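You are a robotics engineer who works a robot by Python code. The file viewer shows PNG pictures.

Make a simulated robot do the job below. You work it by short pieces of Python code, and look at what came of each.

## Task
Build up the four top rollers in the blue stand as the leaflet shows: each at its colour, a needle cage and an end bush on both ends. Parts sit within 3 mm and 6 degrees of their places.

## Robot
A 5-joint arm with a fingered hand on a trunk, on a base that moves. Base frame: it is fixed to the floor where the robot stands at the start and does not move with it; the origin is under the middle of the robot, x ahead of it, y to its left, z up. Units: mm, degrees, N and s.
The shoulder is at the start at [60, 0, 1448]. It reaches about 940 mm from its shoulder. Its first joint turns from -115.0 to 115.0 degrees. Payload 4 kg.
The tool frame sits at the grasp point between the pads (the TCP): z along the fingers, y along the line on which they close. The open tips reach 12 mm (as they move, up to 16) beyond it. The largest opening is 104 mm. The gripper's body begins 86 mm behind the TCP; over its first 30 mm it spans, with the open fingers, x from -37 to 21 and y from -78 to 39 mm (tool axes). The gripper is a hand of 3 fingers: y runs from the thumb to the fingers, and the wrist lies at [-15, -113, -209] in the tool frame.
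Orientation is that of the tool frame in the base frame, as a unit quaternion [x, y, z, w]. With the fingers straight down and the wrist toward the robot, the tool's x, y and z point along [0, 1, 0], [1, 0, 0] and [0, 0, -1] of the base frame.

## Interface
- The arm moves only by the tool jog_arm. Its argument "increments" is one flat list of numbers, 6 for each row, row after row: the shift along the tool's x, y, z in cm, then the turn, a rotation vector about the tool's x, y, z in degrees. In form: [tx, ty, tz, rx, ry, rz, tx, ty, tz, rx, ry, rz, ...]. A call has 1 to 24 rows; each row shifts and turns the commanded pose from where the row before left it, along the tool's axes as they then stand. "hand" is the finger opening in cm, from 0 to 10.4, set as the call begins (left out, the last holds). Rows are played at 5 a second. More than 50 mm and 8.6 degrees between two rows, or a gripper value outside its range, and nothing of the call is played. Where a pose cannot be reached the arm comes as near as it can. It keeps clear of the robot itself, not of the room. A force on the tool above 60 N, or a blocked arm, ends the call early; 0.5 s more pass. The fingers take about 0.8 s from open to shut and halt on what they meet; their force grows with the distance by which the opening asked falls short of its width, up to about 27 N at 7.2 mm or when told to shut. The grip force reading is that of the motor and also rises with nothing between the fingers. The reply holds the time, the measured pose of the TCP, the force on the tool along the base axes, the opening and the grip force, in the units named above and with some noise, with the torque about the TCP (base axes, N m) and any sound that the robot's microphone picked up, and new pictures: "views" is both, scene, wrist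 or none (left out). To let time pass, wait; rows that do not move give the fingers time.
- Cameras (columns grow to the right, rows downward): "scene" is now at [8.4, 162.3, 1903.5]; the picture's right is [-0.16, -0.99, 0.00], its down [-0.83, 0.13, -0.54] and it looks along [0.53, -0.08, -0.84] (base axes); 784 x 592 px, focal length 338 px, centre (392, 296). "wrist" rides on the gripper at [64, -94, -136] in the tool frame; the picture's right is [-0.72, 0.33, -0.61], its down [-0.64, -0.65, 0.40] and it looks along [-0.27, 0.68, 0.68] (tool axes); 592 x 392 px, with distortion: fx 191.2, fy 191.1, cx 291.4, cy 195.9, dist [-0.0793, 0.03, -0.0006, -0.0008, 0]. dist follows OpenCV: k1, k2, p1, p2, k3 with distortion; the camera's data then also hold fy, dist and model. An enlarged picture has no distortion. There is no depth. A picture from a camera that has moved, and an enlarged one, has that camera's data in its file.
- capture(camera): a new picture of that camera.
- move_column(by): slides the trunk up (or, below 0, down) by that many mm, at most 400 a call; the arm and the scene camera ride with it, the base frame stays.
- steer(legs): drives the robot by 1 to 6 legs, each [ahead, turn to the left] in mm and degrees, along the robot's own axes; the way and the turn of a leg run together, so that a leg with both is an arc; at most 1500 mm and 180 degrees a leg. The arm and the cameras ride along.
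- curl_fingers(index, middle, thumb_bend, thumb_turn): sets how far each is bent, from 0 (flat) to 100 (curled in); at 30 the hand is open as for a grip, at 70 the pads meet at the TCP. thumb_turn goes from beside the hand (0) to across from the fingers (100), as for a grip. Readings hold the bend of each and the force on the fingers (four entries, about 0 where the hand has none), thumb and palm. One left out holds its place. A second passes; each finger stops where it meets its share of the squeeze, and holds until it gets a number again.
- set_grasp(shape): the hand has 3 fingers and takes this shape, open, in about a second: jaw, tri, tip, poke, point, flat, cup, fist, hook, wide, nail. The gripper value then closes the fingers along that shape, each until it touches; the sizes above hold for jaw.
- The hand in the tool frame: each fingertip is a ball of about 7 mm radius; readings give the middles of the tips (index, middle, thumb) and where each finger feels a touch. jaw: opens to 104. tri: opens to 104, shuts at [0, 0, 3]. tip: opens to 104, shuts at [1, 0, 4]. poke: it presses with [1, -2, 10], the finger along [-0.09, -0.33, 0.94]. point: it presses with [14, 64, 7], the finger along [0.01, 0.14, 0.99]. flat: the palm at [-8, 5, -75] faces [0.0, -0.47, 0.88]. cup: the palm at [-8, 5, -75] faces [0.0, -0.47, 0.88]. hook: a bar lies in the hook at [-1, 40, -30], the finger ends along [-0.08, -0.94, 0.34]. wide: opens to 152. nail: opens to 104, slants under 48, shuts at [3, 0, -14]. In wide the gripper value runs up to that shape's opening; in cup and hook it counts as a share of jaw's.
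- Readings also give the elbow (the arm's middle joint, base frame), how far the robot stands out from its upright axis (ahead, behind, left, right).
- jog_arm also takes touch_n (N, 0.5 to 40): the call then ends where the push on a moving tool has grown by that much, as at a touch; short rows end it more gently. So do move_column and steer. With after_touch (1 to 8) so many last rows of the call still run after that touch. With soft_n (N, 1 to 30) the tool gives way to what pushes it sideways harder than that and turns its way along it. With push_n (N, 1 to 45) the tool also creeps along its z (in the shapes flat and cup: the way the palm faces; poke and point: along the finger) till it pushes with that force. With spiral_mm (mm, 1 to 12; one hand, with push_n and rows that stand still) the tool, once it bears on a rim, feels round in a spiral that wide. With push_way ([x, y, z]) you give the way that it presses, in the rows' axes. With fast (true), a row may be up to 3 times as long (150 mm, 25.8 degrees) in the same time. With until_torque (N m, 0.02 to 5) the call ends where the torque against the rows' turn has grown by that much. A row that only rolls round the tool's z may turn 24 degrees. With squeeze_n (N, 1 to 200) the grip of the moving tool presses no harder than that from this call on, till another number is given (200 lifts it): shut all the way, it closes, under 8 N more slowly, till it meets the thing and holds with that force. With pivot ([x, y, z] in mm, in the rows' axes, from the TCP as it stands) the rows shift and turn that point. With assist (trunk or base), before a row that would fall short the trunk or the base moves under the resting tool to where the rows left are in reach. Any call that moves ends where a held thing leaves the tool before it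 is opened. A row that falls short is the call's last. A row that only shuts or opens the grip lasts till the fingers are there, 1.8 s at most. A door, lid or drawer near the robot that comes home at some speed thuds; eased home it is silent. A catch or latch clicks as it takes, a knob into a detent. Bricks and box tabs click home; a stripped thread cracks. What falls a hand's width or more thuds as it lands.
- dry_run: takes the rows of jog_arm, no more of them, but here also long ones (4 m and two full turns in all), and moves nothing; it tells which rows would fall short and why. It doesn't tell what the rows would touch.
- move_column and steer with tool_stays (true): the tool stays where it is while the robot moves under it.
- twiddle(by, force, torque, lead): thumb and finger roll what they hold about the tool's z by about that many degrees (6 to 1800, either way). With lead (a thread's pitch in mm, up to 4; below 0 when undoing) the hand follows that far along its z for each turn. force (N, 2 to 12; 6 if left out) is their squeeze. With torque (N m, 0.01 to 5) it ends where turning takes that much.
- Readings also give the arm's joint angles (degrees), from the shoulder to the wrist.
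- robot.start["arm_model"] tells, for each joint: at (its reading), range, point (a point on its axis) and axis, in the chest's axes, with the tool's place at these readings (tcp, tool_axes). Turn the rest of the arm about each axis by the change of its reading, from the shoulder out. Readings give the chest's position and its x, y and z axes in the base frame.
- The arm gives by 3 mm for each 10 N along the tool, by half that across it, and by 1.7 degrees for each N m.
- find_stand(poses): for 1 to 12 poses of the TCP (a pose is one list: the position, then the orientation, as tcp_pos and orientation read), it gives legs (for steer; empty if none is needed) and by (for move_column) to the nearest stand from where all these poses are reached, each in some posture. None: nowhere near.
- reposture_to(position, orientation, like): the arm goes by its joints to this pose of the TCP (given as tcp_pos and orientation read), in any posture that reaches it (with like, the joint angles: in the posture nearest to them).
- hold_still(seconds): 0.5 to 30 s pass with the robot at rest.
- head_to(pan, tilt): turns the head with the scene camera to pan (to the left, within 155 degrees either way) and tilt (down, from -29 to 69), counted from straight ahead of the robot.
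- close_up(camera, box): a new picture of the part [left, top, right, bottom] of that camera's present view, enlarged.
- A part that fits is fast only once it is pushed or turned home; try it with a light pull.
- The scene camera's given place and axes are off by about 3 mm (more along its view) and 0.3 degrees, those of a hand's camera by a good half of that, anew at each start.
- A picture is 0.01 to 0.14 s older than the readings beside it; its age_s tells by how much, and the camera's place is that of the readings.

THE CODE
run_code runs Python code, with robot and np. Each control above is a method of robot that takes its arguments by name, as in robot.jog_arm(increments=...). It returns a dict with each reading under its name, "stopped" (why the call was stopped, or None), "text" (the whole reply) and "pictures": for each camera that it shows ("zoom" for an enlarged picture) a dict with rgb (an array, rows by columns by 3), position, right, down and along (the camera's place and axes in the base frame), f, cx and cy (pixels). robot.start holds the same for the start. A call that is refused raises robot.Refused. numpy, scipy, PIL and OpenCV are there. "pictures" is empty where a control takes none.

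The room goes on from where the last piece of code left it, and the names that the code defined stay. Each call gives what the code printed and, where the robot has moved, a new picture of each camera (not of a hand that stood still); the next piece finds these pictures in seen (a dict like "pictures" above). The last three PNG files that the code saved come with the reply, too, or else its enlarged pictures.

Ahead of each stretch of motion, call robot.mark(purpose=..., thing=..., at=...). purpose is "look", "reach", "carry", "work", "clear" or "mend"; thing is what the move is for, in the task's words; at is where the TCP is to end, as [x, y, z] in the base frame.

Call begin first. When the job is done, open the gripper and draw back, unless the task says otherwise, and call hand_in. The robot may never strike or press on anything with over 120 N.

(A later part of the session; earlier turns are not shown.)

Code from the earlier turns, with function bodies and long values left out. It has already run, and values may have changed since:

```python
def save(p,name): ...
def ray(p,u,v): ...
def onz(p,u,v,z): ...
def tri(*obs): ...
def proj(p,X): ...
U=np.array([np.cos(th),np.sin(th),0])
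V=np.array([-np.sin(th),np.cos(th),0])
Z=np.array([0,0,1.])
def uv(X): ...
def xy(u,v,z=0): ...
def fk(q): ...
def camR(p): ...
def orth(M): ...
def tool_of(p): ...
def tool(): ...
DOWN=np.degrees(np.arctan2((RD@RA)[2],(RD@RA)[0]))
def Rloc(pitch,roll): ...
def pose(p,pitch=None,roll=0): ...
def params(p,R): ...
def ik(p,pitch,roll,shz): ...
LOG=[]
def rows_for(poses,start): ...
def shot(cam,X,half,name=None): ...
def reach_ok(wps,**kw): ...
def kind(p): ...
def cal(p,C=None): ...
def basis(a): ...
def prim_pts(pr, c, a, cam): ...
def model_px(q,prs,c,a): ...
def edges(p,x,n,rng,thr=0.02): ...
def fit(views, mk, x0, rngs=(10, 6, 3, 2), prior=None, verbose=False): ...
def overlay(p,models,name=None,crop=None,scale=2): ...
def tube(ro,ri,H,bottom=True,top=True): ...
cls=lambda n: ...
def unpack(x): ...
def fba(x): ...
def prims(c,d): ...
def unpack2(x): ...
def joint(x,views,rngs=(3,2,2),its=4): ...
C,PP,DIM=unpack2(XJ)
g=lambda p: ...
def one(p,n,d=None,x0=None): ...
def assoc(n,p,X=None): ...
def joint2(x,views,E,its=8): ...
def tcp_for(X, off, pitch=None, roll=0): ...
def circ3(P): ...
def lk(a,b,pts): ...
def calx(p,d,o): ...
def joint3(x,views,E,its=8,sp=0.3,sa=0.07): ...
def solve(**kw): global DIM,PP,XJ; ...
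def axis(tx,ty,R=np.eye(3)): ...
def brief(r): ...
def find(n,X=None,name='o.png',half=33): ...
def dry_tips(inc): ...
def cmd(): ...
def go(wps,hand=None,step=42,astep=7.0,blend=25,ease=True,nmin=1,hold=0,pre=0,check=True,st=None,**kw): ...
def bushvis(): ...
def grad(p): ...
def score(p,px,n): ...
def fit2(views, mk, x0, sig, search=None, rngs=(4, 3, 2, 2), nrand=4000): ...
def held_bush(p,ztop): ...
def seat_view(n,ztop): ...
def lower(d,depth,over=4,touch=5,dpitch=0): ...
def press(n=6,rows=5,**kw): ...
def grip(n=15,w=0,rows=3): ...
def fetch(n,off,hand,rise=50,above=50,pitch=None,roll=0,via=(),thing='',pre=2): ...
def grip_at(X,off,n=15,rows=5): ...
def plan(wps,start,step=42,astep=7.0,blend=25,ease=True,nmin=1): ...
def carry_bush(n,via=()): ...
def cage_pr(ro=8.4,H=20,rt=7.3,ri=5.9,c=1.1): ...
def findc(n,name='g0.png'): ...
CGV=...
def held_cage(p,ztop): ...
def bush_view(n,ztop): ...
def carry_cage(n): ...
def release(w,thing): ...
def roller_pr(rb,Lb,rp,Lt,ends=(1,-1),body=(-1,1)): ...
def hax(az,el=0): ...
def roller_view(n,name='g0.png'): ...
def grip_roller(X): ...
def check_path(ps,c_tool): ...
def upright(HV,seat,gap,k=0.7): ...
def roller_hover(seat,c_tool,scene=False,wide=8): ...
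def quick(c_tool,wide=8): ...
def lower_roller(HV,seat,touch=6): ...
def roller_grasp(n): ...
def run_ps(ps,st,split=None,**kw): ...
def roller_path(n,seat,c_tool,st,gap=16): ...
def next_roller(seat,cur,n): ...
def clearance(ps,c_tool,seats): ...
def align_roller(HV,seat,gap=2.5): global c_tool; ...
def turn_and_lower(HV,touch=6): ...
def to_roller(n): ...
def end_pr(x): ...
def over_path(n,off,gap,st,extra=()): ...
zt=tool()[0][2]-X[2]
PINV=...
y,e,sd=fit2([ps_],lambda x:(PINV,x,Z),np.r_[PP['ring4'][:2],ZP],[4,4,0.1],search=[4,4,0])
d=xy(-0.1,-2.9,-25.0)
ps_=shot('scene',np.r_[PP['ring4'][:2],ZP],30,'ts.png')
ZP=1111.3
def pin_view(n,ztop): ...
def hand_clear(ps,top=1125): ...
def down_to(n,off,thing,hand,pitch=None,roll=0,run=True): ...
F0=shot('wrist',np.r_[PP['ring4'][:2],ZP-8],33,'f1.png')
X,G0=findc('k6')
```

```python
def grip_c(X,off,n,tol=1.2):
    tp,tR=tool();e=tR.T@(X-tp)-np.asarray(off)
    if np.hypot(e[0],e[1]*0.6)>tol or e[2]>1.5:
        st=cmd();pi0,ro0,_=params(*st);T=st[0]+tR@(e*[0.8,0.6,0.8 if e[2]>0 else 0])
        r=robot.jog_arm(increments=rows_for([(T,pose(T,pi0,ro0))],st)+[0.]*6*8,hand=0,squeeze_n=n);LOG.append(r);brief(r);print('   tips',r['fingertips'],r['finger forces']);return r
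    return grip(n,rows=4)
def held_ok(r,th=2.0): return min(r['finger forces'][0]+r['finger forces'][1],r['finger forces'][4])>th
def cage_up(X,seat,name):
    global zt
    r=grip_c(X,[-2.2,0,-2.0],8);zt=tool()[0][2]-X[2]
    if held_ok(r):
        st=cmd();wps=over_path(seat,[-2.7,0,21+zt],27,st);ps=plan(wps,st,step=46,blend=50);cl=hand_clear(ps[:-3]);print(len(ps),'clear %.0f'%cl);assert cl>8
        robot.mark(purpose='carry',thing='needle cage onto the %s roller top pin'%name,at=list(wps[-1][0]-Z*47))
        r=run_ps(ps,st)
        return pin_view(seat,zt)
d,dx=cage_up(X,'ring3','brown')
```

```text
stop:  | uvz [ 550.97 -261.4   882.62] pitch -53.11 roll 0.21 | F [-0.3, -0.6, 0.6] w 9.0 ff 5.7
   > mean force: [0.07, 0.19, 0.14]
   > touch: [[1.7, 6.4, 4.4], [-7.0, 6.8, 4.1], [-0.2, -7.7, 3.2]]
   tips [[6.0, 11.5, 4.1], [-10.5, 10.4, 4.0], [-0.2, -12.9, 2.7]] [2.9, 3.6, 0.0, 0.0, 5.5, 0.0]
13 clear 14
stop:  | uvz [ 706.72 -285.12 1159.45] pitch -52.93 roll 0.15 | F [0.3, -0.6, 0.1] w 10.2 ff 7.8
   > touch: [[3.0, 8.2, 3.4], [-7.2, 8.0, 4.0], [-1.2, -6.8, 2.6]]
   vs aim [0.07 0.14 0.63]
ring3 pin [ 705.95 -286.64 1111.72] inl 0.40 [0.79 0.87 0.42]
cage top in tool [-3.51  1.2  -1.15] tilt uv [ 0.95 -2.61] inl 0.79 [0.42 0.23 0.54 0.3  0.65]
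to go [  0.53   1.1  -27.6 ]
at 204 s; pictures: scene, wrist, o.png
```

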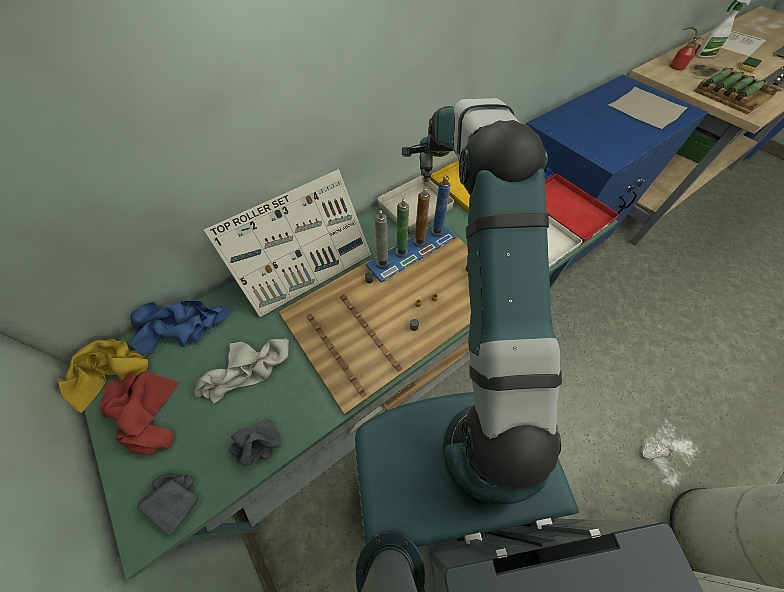

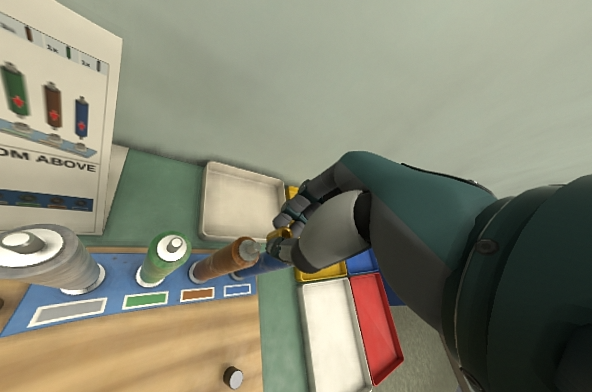

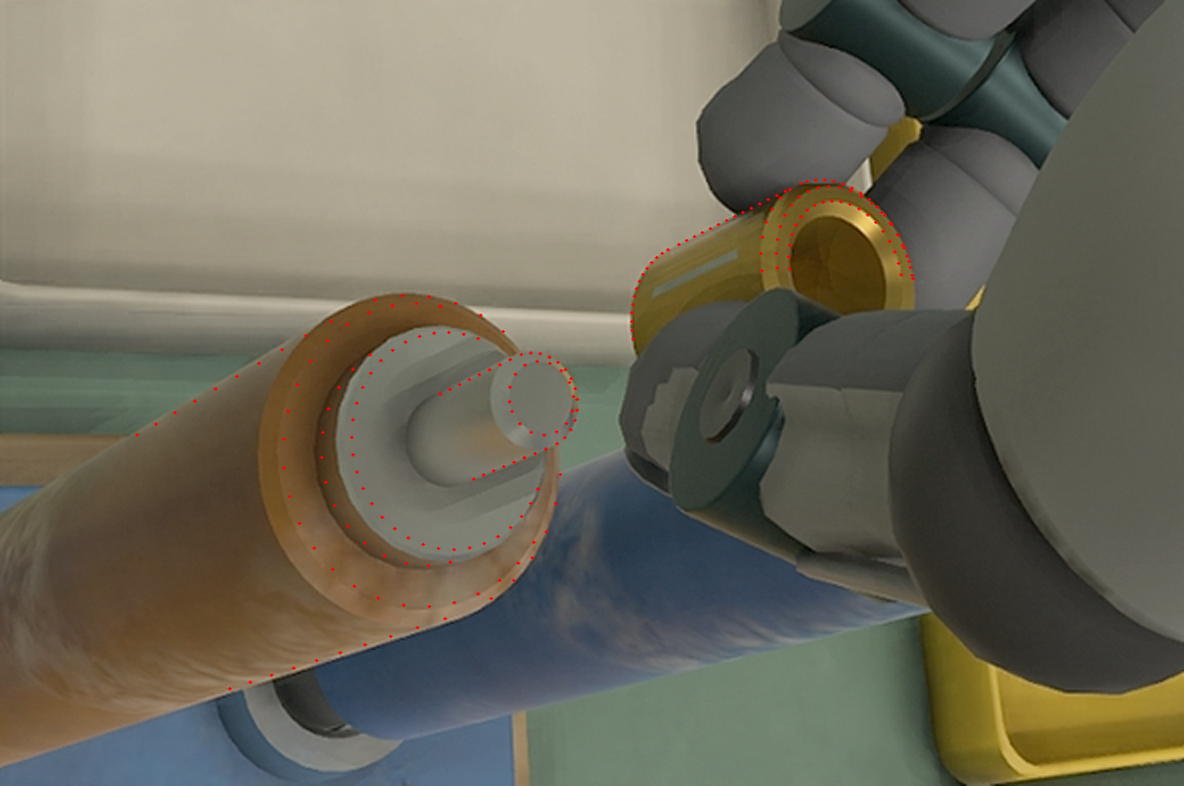

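```python
def cage_on(seat,d,dx,w=32):
    e=(tool()[0]-cmd()[0])*[1,1,0]
    sunk=lower(d-0.5*e,19.5,over=0.8,touch=4)
    if sunk>16.5:
        r=release(w,'needle cage')
    F0=shot('wrist',np.r_[PP[seat][:2],ZP-8],33,'f1.png');return sunk>16.5
ok=cage_on('ring3',d,dx)
```

```text
stop:  | uvz [ 706.19 -283.26 1113.43] pitch -52.99 roll 0.25 | F [0.6, -0.1, -0.6] w 9.6 ff 7.0
   > touch: [[2.1, 7.3, 2.6], [-8.0, 7.1, 3.8], [-1.9, -7.0, 2.9]]
   vs aim [-1.3   0.93  1.89]
sunk 18.4 of 19.5
stop:  | uvz [ 706.39 -283.26 1113.4 ] pitch -53.01 roll 0.26 | F [0.7, 0.6, 0.0] w 32.0 ff 0.1
   > mean force: [0.41, -0.06, 0.01]
at 207 s; pictures: scene, wrist, f1.png
```

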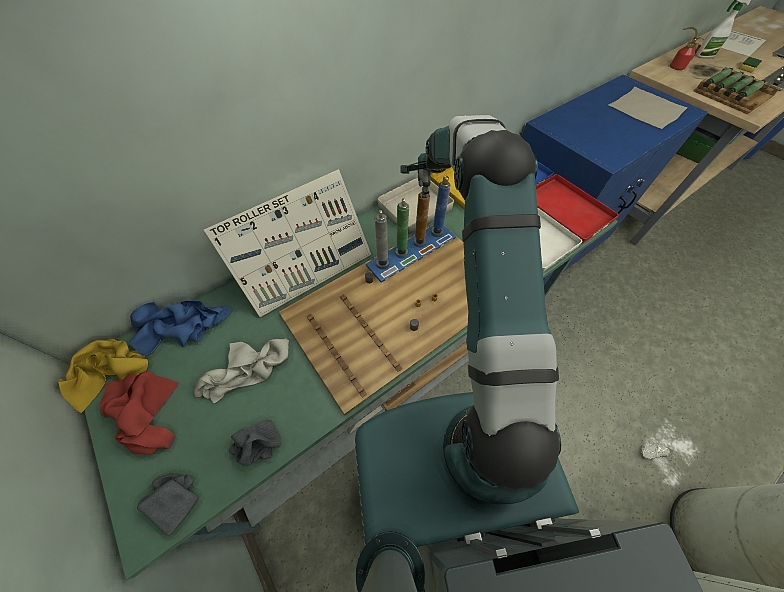

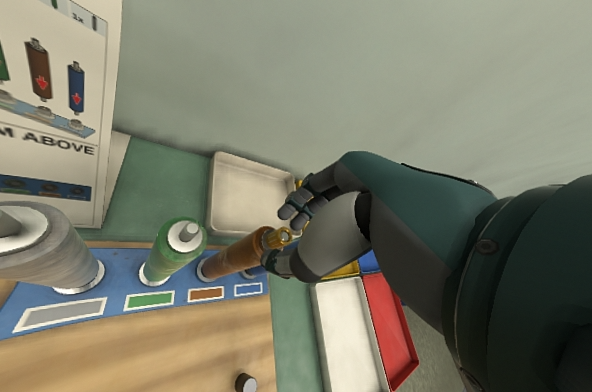

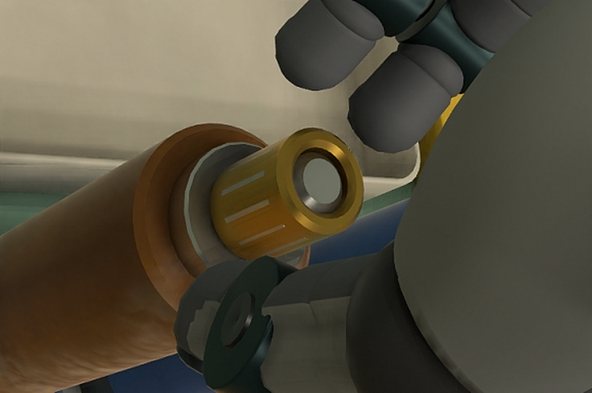

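```python
r=down_to('k5',[-2.0,0,-2.6],'needle cage for the green roller top',32)
X,G0=findc('k5')
tp,tR=tool();o=tR.T@(X-tp)
if np.hypot(o[0]+2,o[1])<4: d,dx=cage_up(X,'ring2','green')
```

```text
14 clear 38
stop:  | uvz [ 502.48 -178.42  880.97] pitch -53.03 roll 0.14 | F [-0.4, -0.2, 0.2] w 32.5 ff 0.2
   vs aim [0.26 1.37 0.37]
k5 [ 500.85 -181.6   883.13] diff [-0.19 -0.21 -0.07] inl 0.87 in tool [-3.53  0.57 -2.16]
stop:  | uvz [ 501.02 -180.75  879.88] pitch -52.89 roll -0.09 | F [0.1, 0.0, -0.5] w 8.7 ff 5.5
   > mean force: [-0.13, -0.02, 0.3]
   > touch: [[2.6, 9.5, 3.8], [-7.0, 6.1, 3.3], [0.4, -6.5, 3.0]]
   tips [[6.3, 12.7, 4.7], [-10.7, 9.3, 4.6], [1.0, -13.2, 3.1]] [2.7, 2.1, 0.0, 0.0, 4.6, 0.0]
13 clear 11
stop:  | uvz [ 705.01 -204.44 1155.03] pitch -53.18 roll 0.08 | F [-0.3, -0.3, -0.6] w 9.6 ff 5.4
   > touch: [[3.5, 7.7, 4.1], [-6.7, 5.7, 3.5], [0.2, -7.5, 3.1]]
   vs aim [-1.47  0.74 -1.01]
ring2 pin [ 706.55 -209.05 1110.9 ] inl 0.43 [ 1.32 -1.48 -0.4 ]
cage top in tool [-1.14  0.99 -3.52] tilt uv [ 0.86 -1.52] inl 0.89 [0.42 0.18 0.52 0.28 0.61]
to go [  1.5   -3.69 -26.36]
at 216 s; pictures: scene, wrist, g0.png, o.png
```

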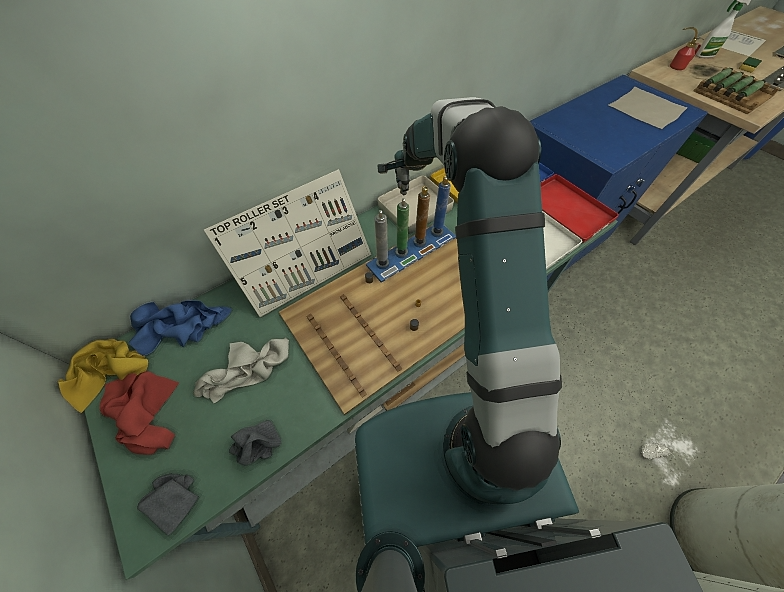

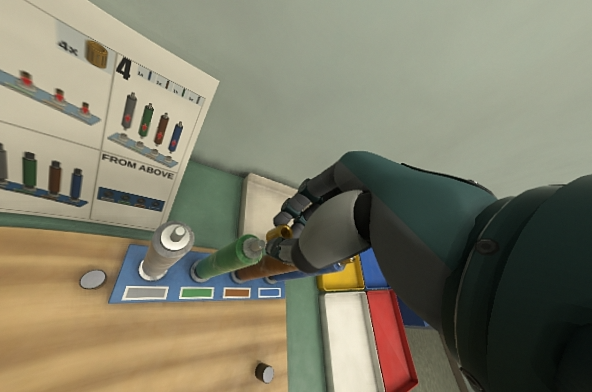

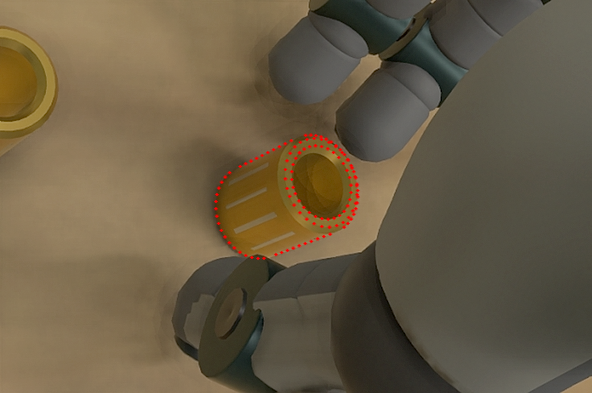

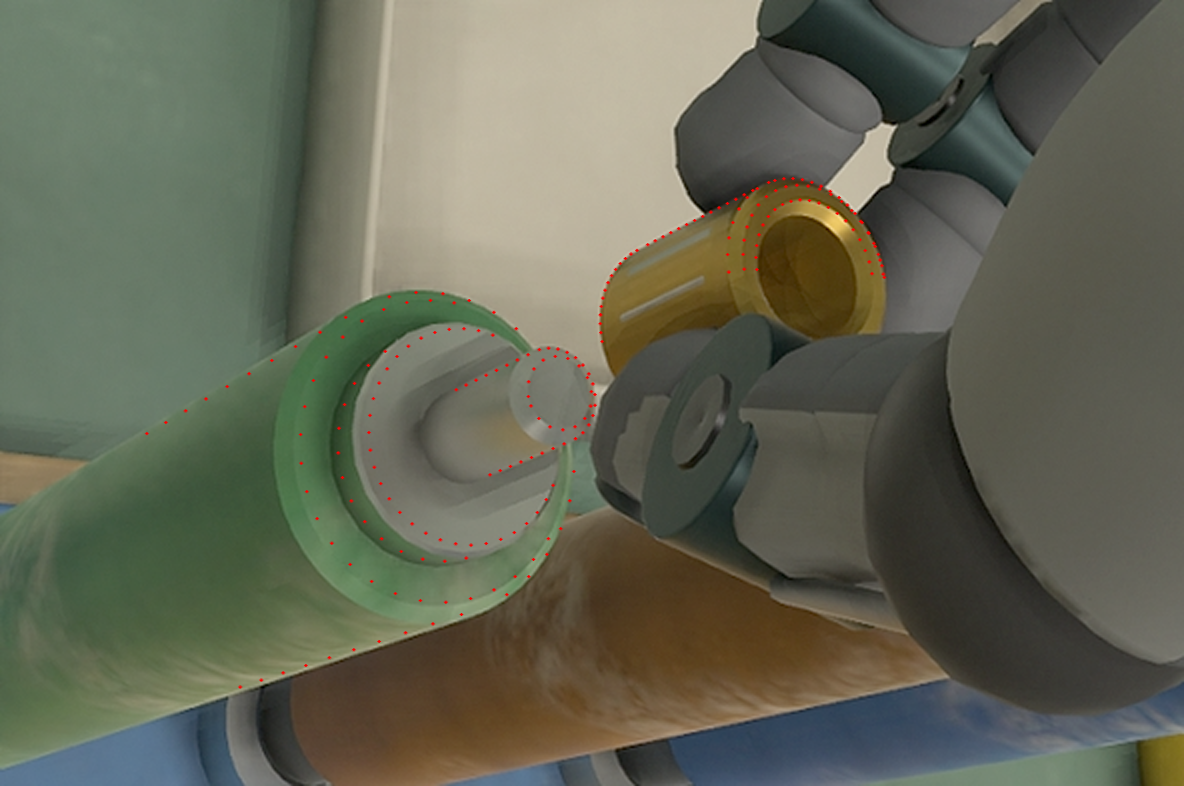

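```python
ps_=shot('scene',xy(705,-170,ZP),30)
SP={}
for n in ('ring1','ring2'):
    y,e,sd=fit2([ps_],lambda x:(PINV,x,Z),np.r_[PP[n][:2],ZP+0.3],[4,4,0.1],search=[4,4,0]);SP[n]=y;print(n,'scene pin off',uv(y-np.r_[PP[n][:2],ZP]),e)
off=(SP['ring2']-np.r_[PP['ring2'][:2],ZP])*[1,1,0]
d2=d-0.5*(dx*[1,1,0]-off)+0.5*(tool()[0]-cmd()[0])*[1,1,0];print(uv(d2))
ok=cage_on('ring2',d2,dx)
```

```text
ring1 scene pin off [1.91 0.28 0.3 ] 0.4520547945205479
ring2 scene pin off [ 1.75 -0.22  0.31] 0.4315068493150685
[  0.88  -2.79 -26.36]
stop:  | uvz [ 706.43 -205.81 1108.37] pitch -53.06 roll 0.05 | F [1.0, 0.5, 1.0] w 9.6 ff 5.3
   > touch: [[3.7, 9.7, 3.7], [-7.4, 5.9, 3.7], [0.8, -6.7, 3.5]]
   vs aim [-0.3  1.7 -0. ]
sunk 20.3 of 19.5
stop:  | uvz [ 706.67 -206.89 1108.54] pitch -53.21 roll -0.07 | F [0.4, -0.6, 0.3] w 31.9 ff 0.0
   > mean force: [0.22, 0.09, 0.86]
at 220 s; pictures: scene, wrist, f1.png
```

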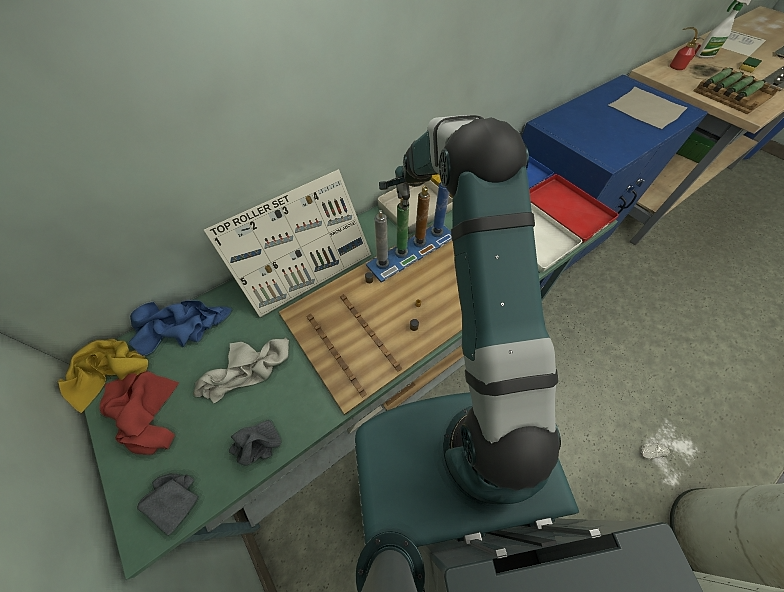

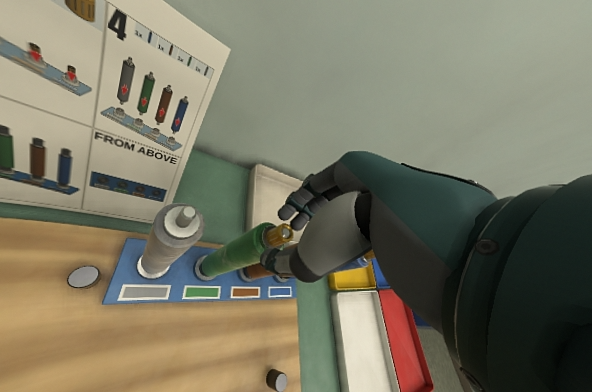

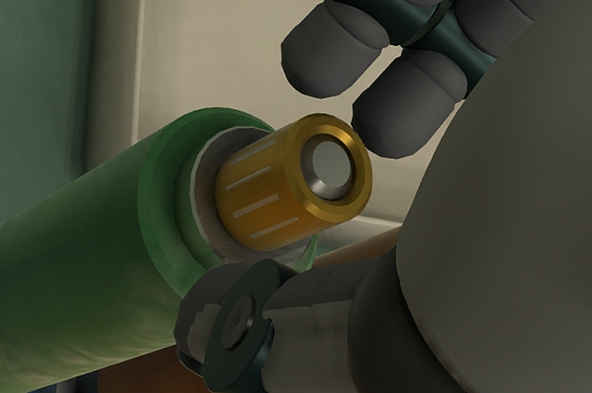

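```python
r=down_to('k4',[-1.2,0,-2.4],'needle cage for the grey roller top',32)
X,G0=findc('k4')
tp,tR=tool();o=tR.T@(X-tp)
if np.hypot(o[0]+2,o[1])<4: d,dx=cage_up(X,'ring1','grey')
```

```text
14 clear 30
stop:  | uvz [ 515.52 -125.01  883.14] pitch -53.31 roll -0.18 | F [0.5, 1.0, 0.5] w 32.2 ff 0.1
   vs aim [-0.53  1.21  2.34]
k4 [ 515.64 -128.71  883.7 ] diff [ 0.19 -1.45  0.5 ] inl 0.82 in tool [-3.15  1.93 -0.57]
stop:  | uvz [ 515.46 -125.74  880.12] pitch -53.24 roll 0.16 | F [-0.3, -0.7, 0.2] w 9.5 ff 5.6
   > mean force: [0.18, 0.03, -0.08]
   > touch: [[3.4, 7.9, 3.6], [-6.3, 7.9, 3.6], [-0.9, -7.4, 3.5]]
   tips [[6.0, 13.0, 4.0], [-11.1, 11.6, 4.1], [-0.2, -12.9, 2.8]] [2.3, 2.1, 0.0, 0.0, 4.4, 0.0]
13 clear 11
stop:  | uvz [ 705.99 -126.1  1155.43] pitch -53.12 roll -0.12 | F [-0.1, -0.5, -0.3] w 10.7 ff 5.3
   > touch: [[2.4, 7.7, 3.7], [-6.8, 7.6, 4.2], [-1.4, -7.0, 3.1]]
   vs aim [-0.26 -0.93 -0.29]
ring1 pin [ 707.68 -129.04 1111.29] inl 0.42 [ 2.42 -1.35 -0.01]
cage top in tool [-2.12  0.67 -3.3 ] tilt uv [2.89 0.08] inl 0.89 [0.44 0.14 0.52 0.29 0.63]
to go [  2.91  -0.68 -26.17]
at 228 s; pictures: scene, wrist, g0.png, o.png
```

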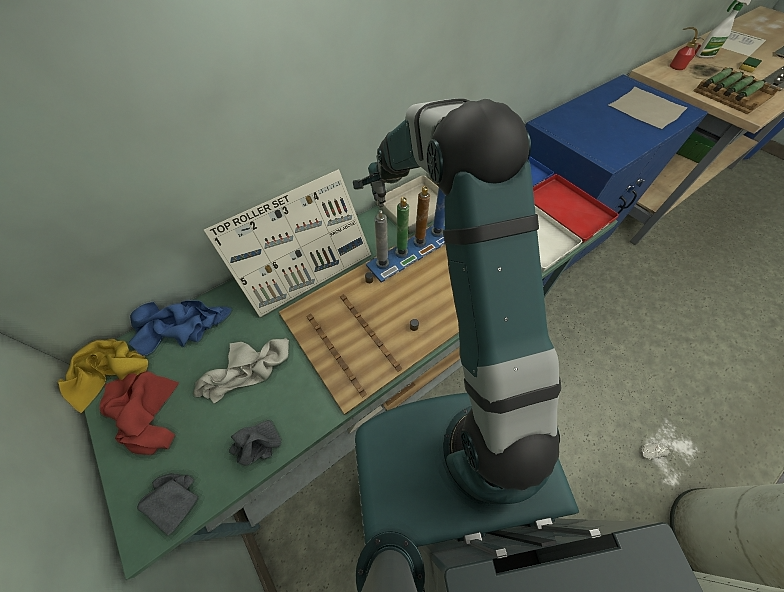

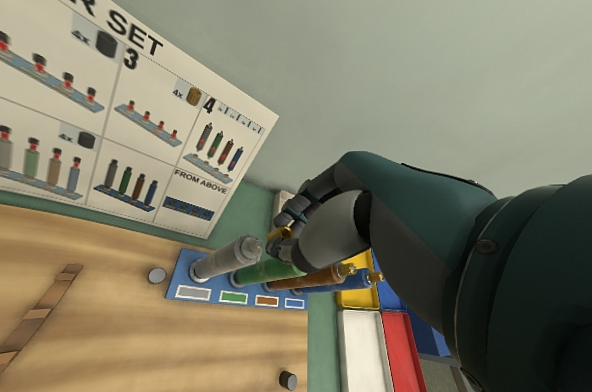

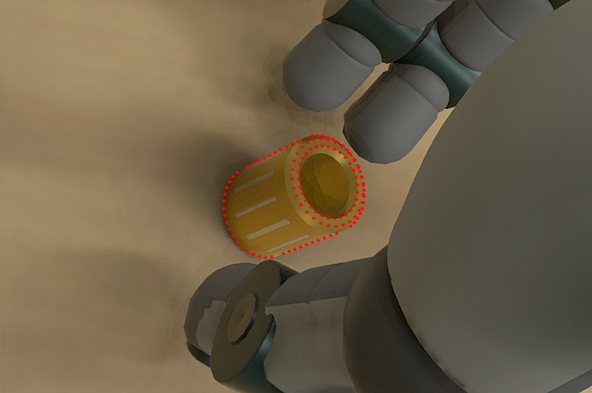

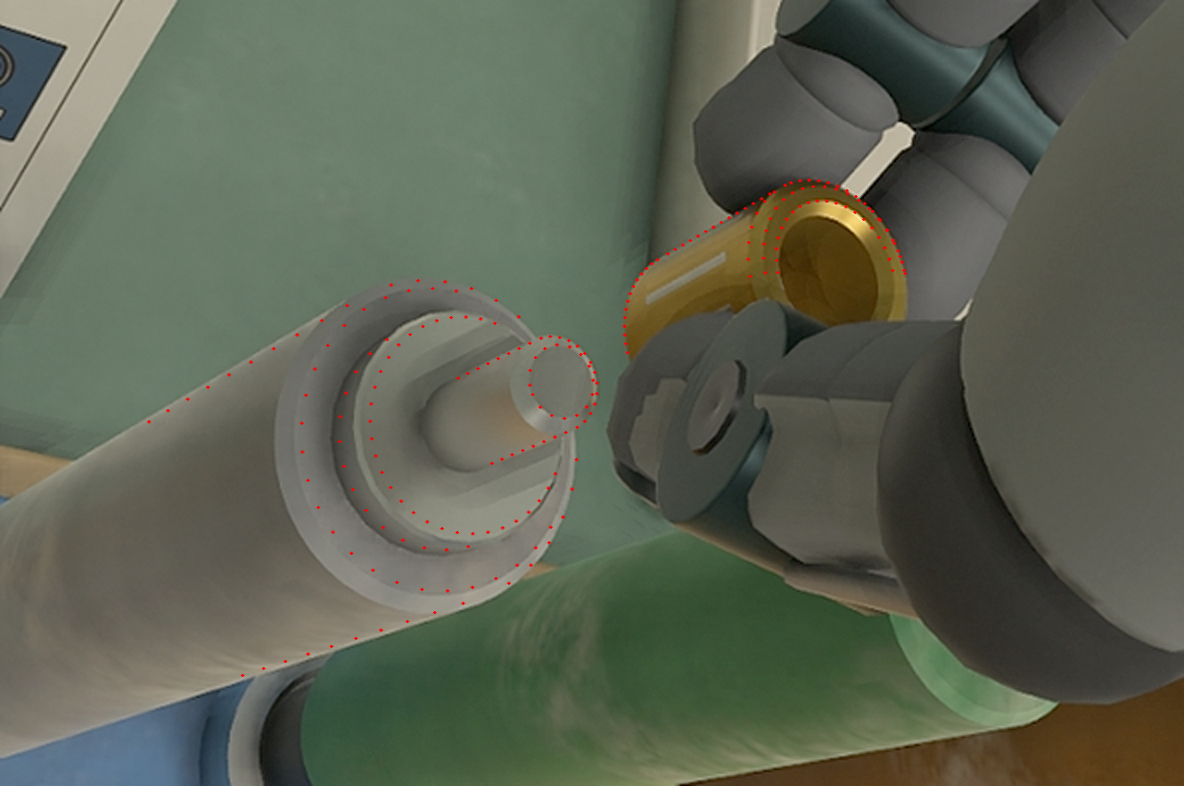

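```python
off=(SP['ring1']-np.r_[PP['ring1'][:2],ZP])*[1,1,0]
d2=d-0.5*(dx*[1,1,0]-off)+0.5*(tool()[0]-cmd()[0])*[1,1,0];print(uv(d2))
ok=cage_on('ring1',d2,dx,w=44)
```

```text
[  2.61  -0.18 -26.17]
stop:  | uvz [ 706.79 -127.56 1109.79] pitch -53.15 roll -0.14 | F [0.1, -0.3, 1.6] w 10.8 ff 5.5
   > touch: [[3.5, 7.3, 3.8], [-6.3, 7.4, 4.2], [-1.2, -7.2, 3.3]]
   vs aim [-1.86 -1.59  0.83]
sunk 19.5 of 19.5
stop:  | uvz [ 706.85 -127.64 1109.22] pitch -53.19 roll -0.14 | F [-0.2, 0.1, 0.0] w 43.8 ff 0.1
   > mean force: [-0.04, 0.14, 0.57]
at 231 s; pictures: scene, wrist, f1.png
```

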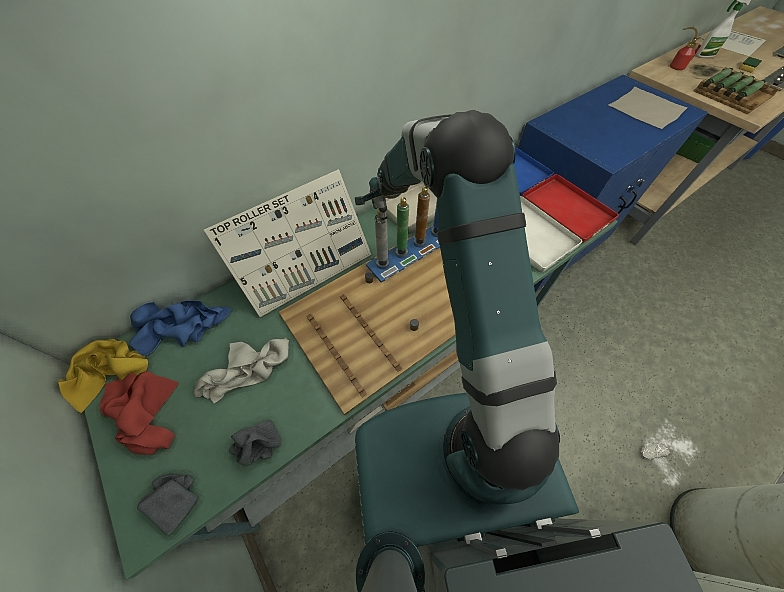

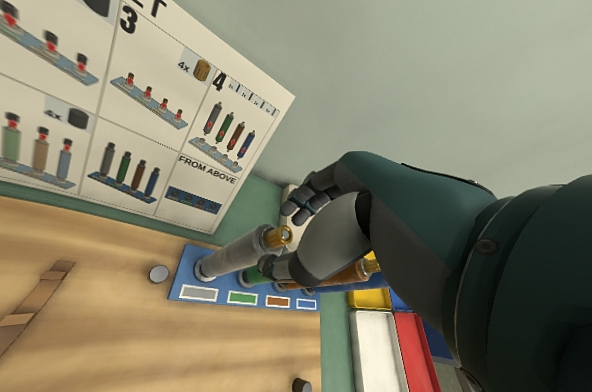

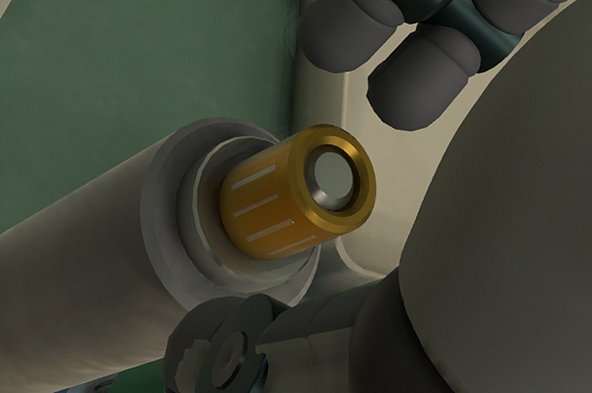

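```python
def findb(n,name='g0.png'):
    X=PP[n];p=shot('wrist',X-Z*12,38);prs=prims('b',DIM['b'])
    x,e,sd=fit2([p],lambda x:(prs,x,Z),X,[3,3,0.6],search=[4,4,0]);tp,tR=tool_of(p)
    print(n,uv(x),'diff',uv(x-X),'inl %.2f'%e,'in tool',tR.T@(x-tp));overlay(p,[(prs,x,Z)],name,scale=1);return x,p
X4,_=findb('C4')
st=cmd();p,R=st;G=tcp_for(PP['C4'],[-2.0,-0.8,-4.8])
wps=[(p+Z*42,DOWN,0),(xy(668,-15,1150),DOWN,0),(xy(672,-30,985),DOWN,0),(G+Z*42,DOWN,0),(G,DOWN,0)]
ps=plan(wps,st,step=40,blend=30);print(len(ps),[round(hand_clear([q])) for q in ps])
print(uv(G),ps[-1][1].T@(PP['ring1']-G))
```

```text
C4 [683.89 -59.64 892.07] diff [-0.59 -1.42  0.03] inl 0.67 in tool [ 55.17 -45.61 217.21]
14 [-27, -8, 15, 45, 65, 58, 47, 43, 34, 21, 16, 16, 16, 16]
[685.81 -56.52 887.24] [-62.95  38.48   0.9 ]
at 231 s; pictures: scene, wrist, g0.png
```

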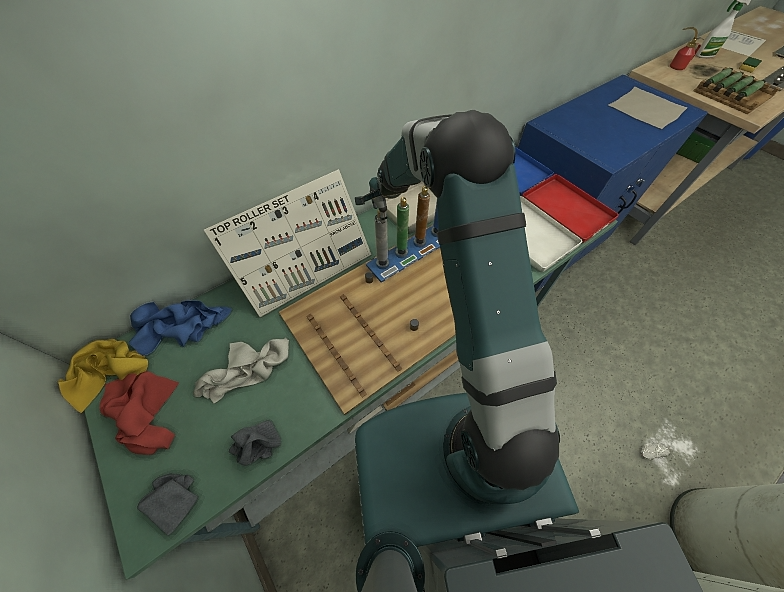

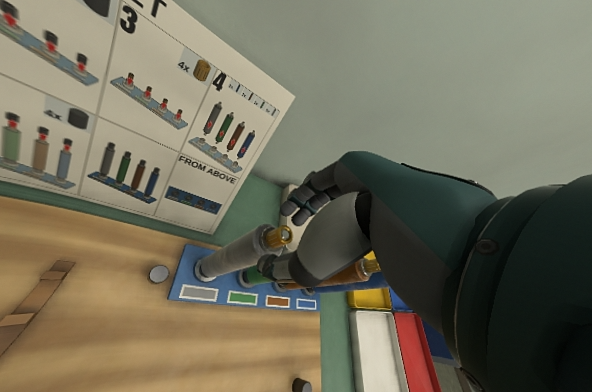

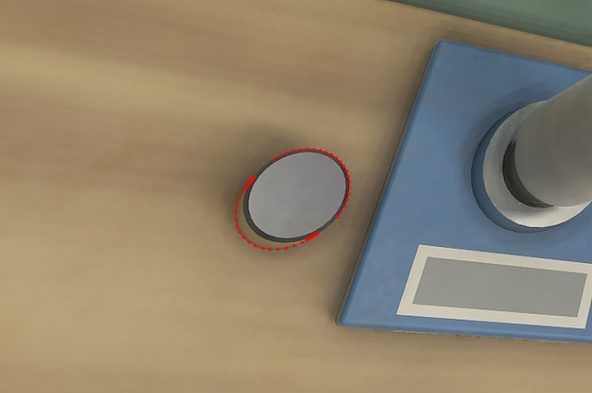

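```python
robot.mark(purpose='reach',thing='end bush (mouth down) for the grey roller top',at=list(G))
r=run_ps(ps,st,hand=4.2)
X,G0=findb('C4')
```

```text
stop:  | uvz [683.08 -56.31 885.58] pitch -53.21 roll -0.04 | F [0.2, 0.8, 0.3] w 43.1 ff 0.0
   vs aim [-2.73  0.2  -1.67]
C4 [683.08 -58.32 891.53] diff [-1.41 -0.11 -0.52] inl 0.69 in tool [-1.93  0.53 -5.95]
at 234 s; pictures: scene, wrist, g0.png
```

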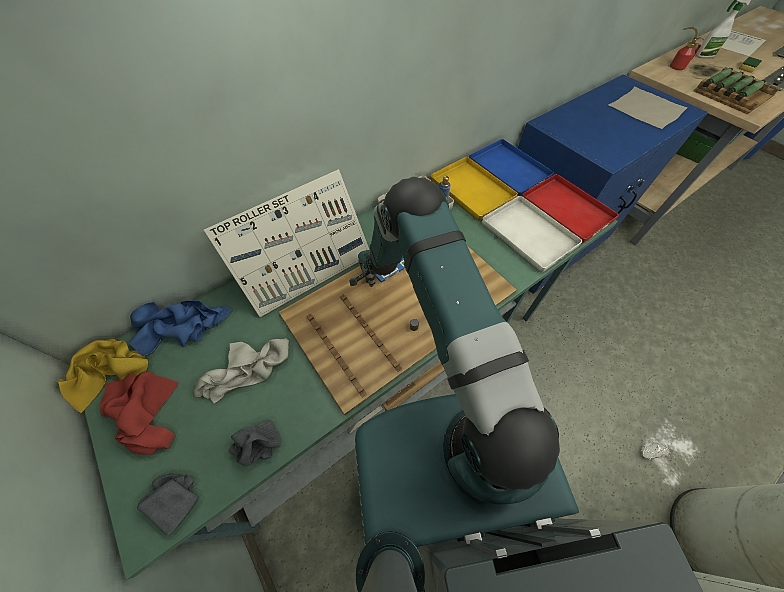

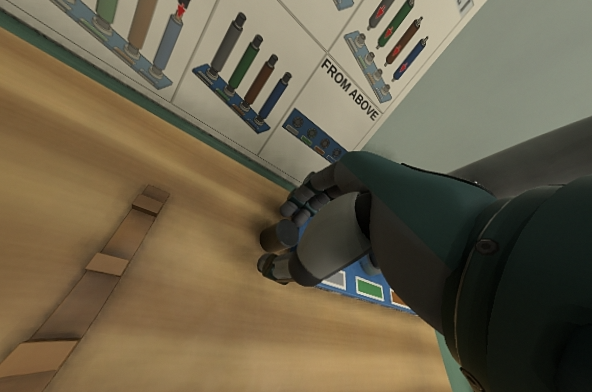

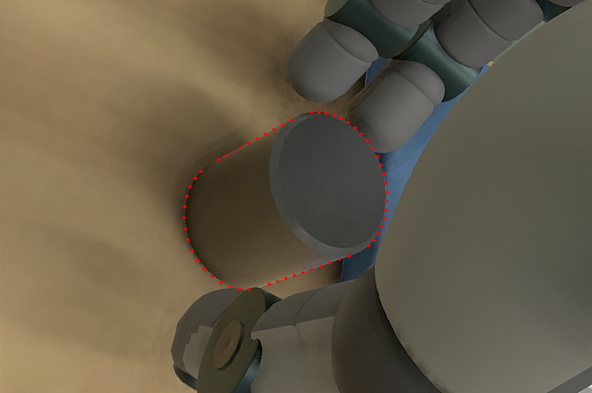

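```python
ZC=1112.9
CBV=[('c',-1.2,12.82,-200,-95,14),('c',-1.2,12.82,-90,15,14),('c',0,11.6,-200,15,26),('l',-3,-27,12.82,-1,14),('c',-29.2,12.82,-85,0,16)]
TCV=[('c',0,7.4,-140,140,26),('c',0,6.26,-140,140,24),('c',-1.3,8.46,-120,120,20),('l',-3,-19,8.46,1,8),('l',-3,-19,8.46,-1,8),('l',-32,-90,17.55,1,8),('l',-32,-90,17.55,-1,8)]
def cap_view(n,ztop):
    X=np.r_[PP[n][:2],ZC];E0=shot('wrist',X+Z*14,36);tp,tR=tool_of(E0);zr_=(tp-cmd()[0])[2]*0.5
    x,e,sd=fit2([E0],lambda x:(TCV,x,Z),X+Z*zr_,[4,4,0.3],search=[5,5,0],nrand=8000);print(n,'cage',uv(x),'inl %.2f'%e,uv(x-X))
    X0=tp+tR@np.array([-2.5,-1,ztop])
    y,e,sd=fit2([E0],lambda x:(CBV,x[:3],axis(x[3],x[4])),np.r_[X0,0,0],[3,3,0.7,4,4],search=[4,4,0.7,5,5],nrand=20000)
    c=y[:3];a=axis(y[3],y[4]);print('bush top in tool',tR.T@(c-tp),'tilt uv',uv(a)[:2]*57.3,'inl %.2f'%e)
    overlay(E0,[(TCV,x,Z),(CBV,c,a)],'o.png',scale=2)
    d=x-(c-29.6*a);print('to go',uv(d));return d,x-X
r=grip(14,rows=4);zt=tool()[0][2]-X[2]
if held_ok(r,4):
    st=cmd();p,R=st;Hh=tcp_for(np.r_[PP['ring1'][:2],ZC+29],[-3,-1,29.6+zt])+U*1.0
    wps=[(p+Z*40,DOWN,0),(xy(672,-30,985),DOWN,0),(xy(675,-32,Hh[2]+10),DOWN,0),(Hh+Z*8+V*22,DOWN,0),(Hh,DOWN,0)]
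    ps=plan(wps,st,step=42,blend=30);cl=hand_clear(ps[:-3]);print(len(ps),cl);assert cl>8
    robot.mark(purpose='carry',thing='end bush onto the grey roller top',at=list(Hh-Z*50))
    r=run_ps(ps,st)
    d,dx=cap_view('ring1',zt)
```

```text
stop:  | uvz [683.14 -56.08 885.38] pitch -53.21 roll -0.03 | F [-0.5, 0.4, 0.7] w 18.3 ff 10.5
   > mean force: [0.12, 0.13, 0.1]
   > touch: [[3.7, 9.9, 4.3], [-8.1, 11.8, 3.8], [-0.9, -13.0, 1.9]]
   tips [[6.1, 14.9, 4.6], [-11.4, 15.2, 3.8], [0.1, -17.4, 3.4]] [5.8, 3.0, 0.1, 0.0, 8.2, 0.1]
13 15.868683243798131
stop:  | uvz [ 708.96 -125.63 1165.58] pitch -52.84 roll 0.20 | F [-0.6, 0.1, -0.9] w 17.6 ff 14.1
   > touch: [[3.5, 9.9, 3.2], [-7.9, 10.8, 2.8], [0.2, -12.9, 2.4]]
   vs aim [ 0.66 -0.37  0.22]
ring1 cage [ 706.68 -128.27 1113.26] inl 0.76 [ 1.41 -0.59  0.36]
bush top in tool [-2.79 -1.4  -6.99] tilt uv [ 0.81 -0.73] inl 0.89
to go [  0.49  -0.95 -29.7 ]
at 240 s; pictures: scene, wrist, o.png
```

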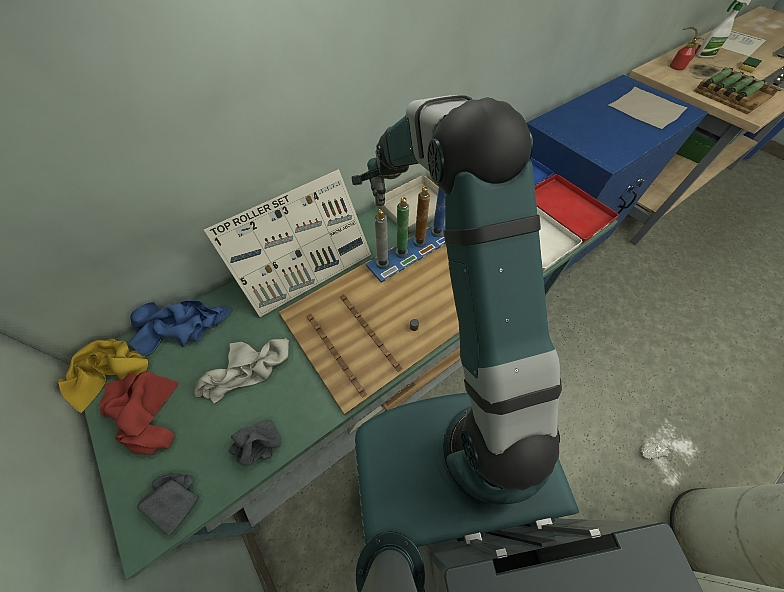

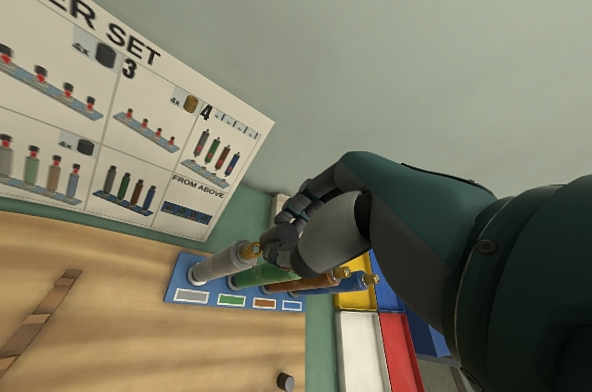

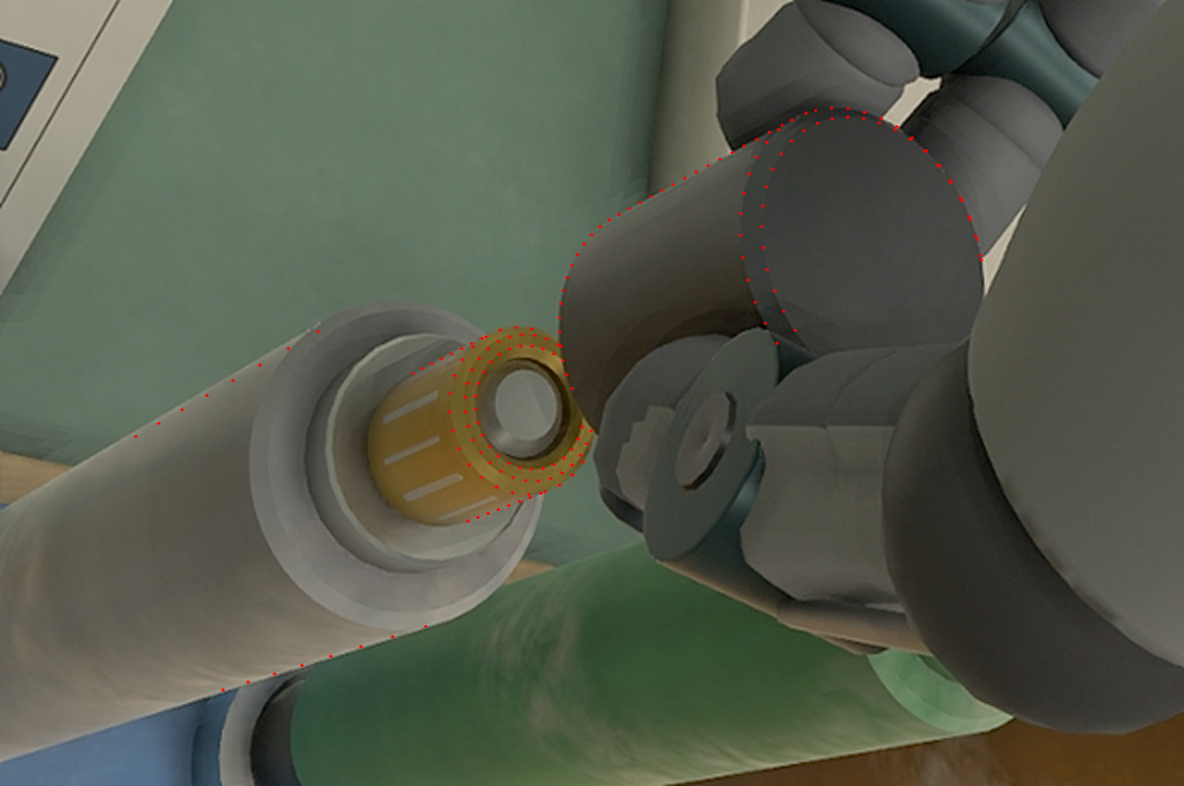

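```python
def cap_on(seat,d,w=42):
    e=(tool()[0]-cmd()[0])*[1,1,0]
    sunk=lower(d-0.5*e,21.5,over=2.5,touch=5)
    if sunk>18.5:
        r=release(w,'end bush')
    F0=shot('wrist',np.r_[PP[seat][:2],ZP-8],36,'f1.png');return sunk>18.5
ok=cap_on('ring1',d)
ps_=shot('scene',np.r_[PP['ring1'][:2],ZP],30,'ts.png')
```

```text
stop: stopped in row 11: the force on the tool changed by as much as was ask | uvz [ 709.3  -125.34 1116.33] pitch -52.81 roll 0.16 | F [0.6, 0.3, 0.5] w 17.6 ff 14.1
   > touch: [[4.2, 9.5, 3.9], [-8.3, 11.1, 2.9], [-0.2, -13.0, 2.0]]
   vs aim [0.24 1.07 4.45]
sunk 19.6 of 21.5
stop:  | uvz [ 709.36 -125.45 1115.8 ] pitch -52.89 roll 0.16 | F [-0.2, 0.3, 0.0] w 40.0 ff 0.1
   > mean force: [-0.23, 0.45, 0.6]
at 244 s; pictures: scene, wrist, f1.png, ts.png
```

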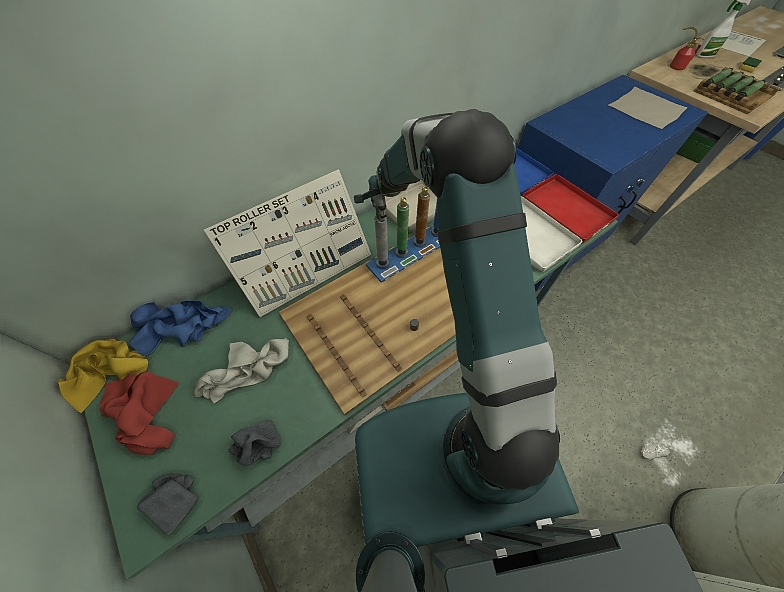

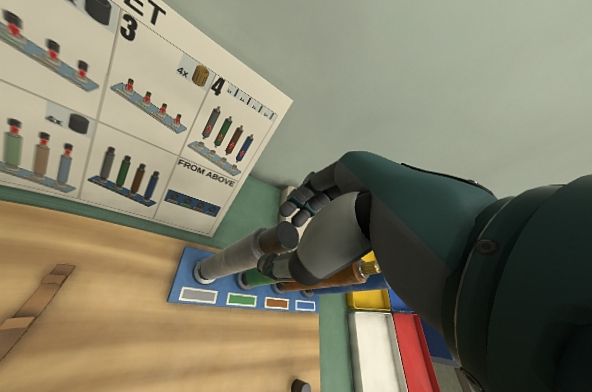

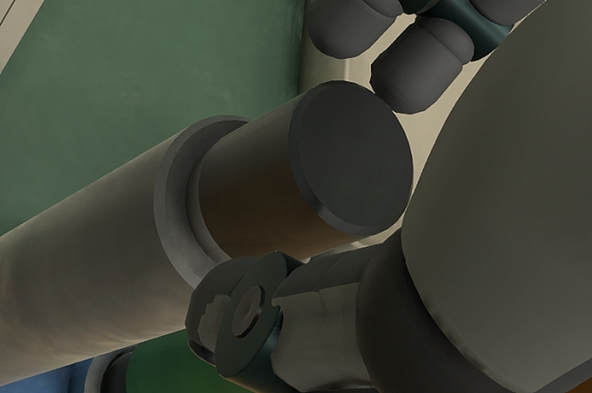

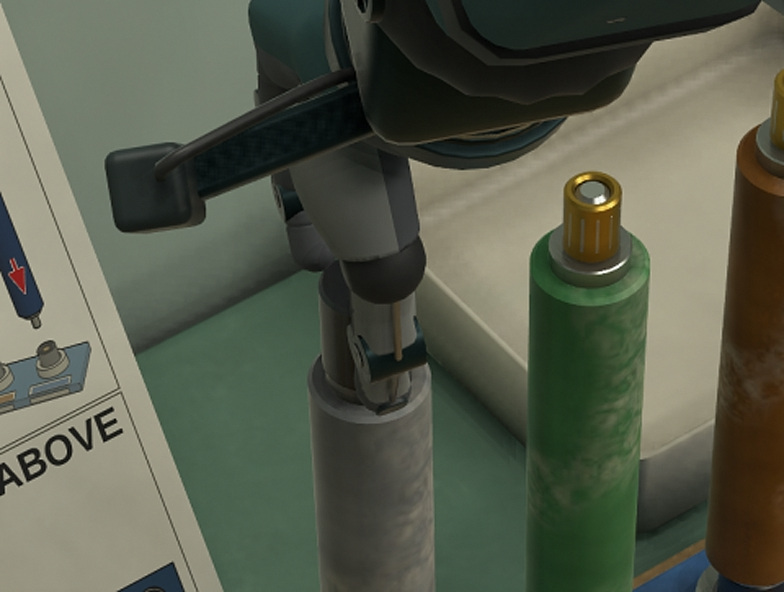

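```python
def cap_height(p,n,name='o.png'):
    def mk(x): return ([('c',-1.2,12.82,-250,-95,18),('c',-1.2,12.82,-90,60,16),('c',0,11.6,-250,60,30),('l',-3,-27,12.82,-1,12),('c',-29.2,12.82,-85,30,14),
        ('c',-x[3],17.55,-150,10,24),('c',-x[3]+1.2,16.3,-130,10,20),('l',-x[3]-3,-x[3]-60,17.55,-1,10),('l',-x[3]-25,-x[3]-60,17.55,1,8)],x[:3],Z)
    x,e,sd=fit2([p],mk,np.r_[PP[n][:2],1122,37.1],[3,3,1,3],search=[4,4,0,3],nrand=20000);overlay(p,[mk(x)],name,scale=2);print(n,'bush top',uv(x[:3]),'over shoulder %.2f'%x[3],'inl %.2f'%e,sd);return x
x=cap_height(F0,'ring1')
```

```text
ring1 bush top [ 705.26 -127.68 1122.  ] over shoulder 37.10 inl 0.00 [3. 3. 1. 3.]
at 244 s; pictures: o.png
```

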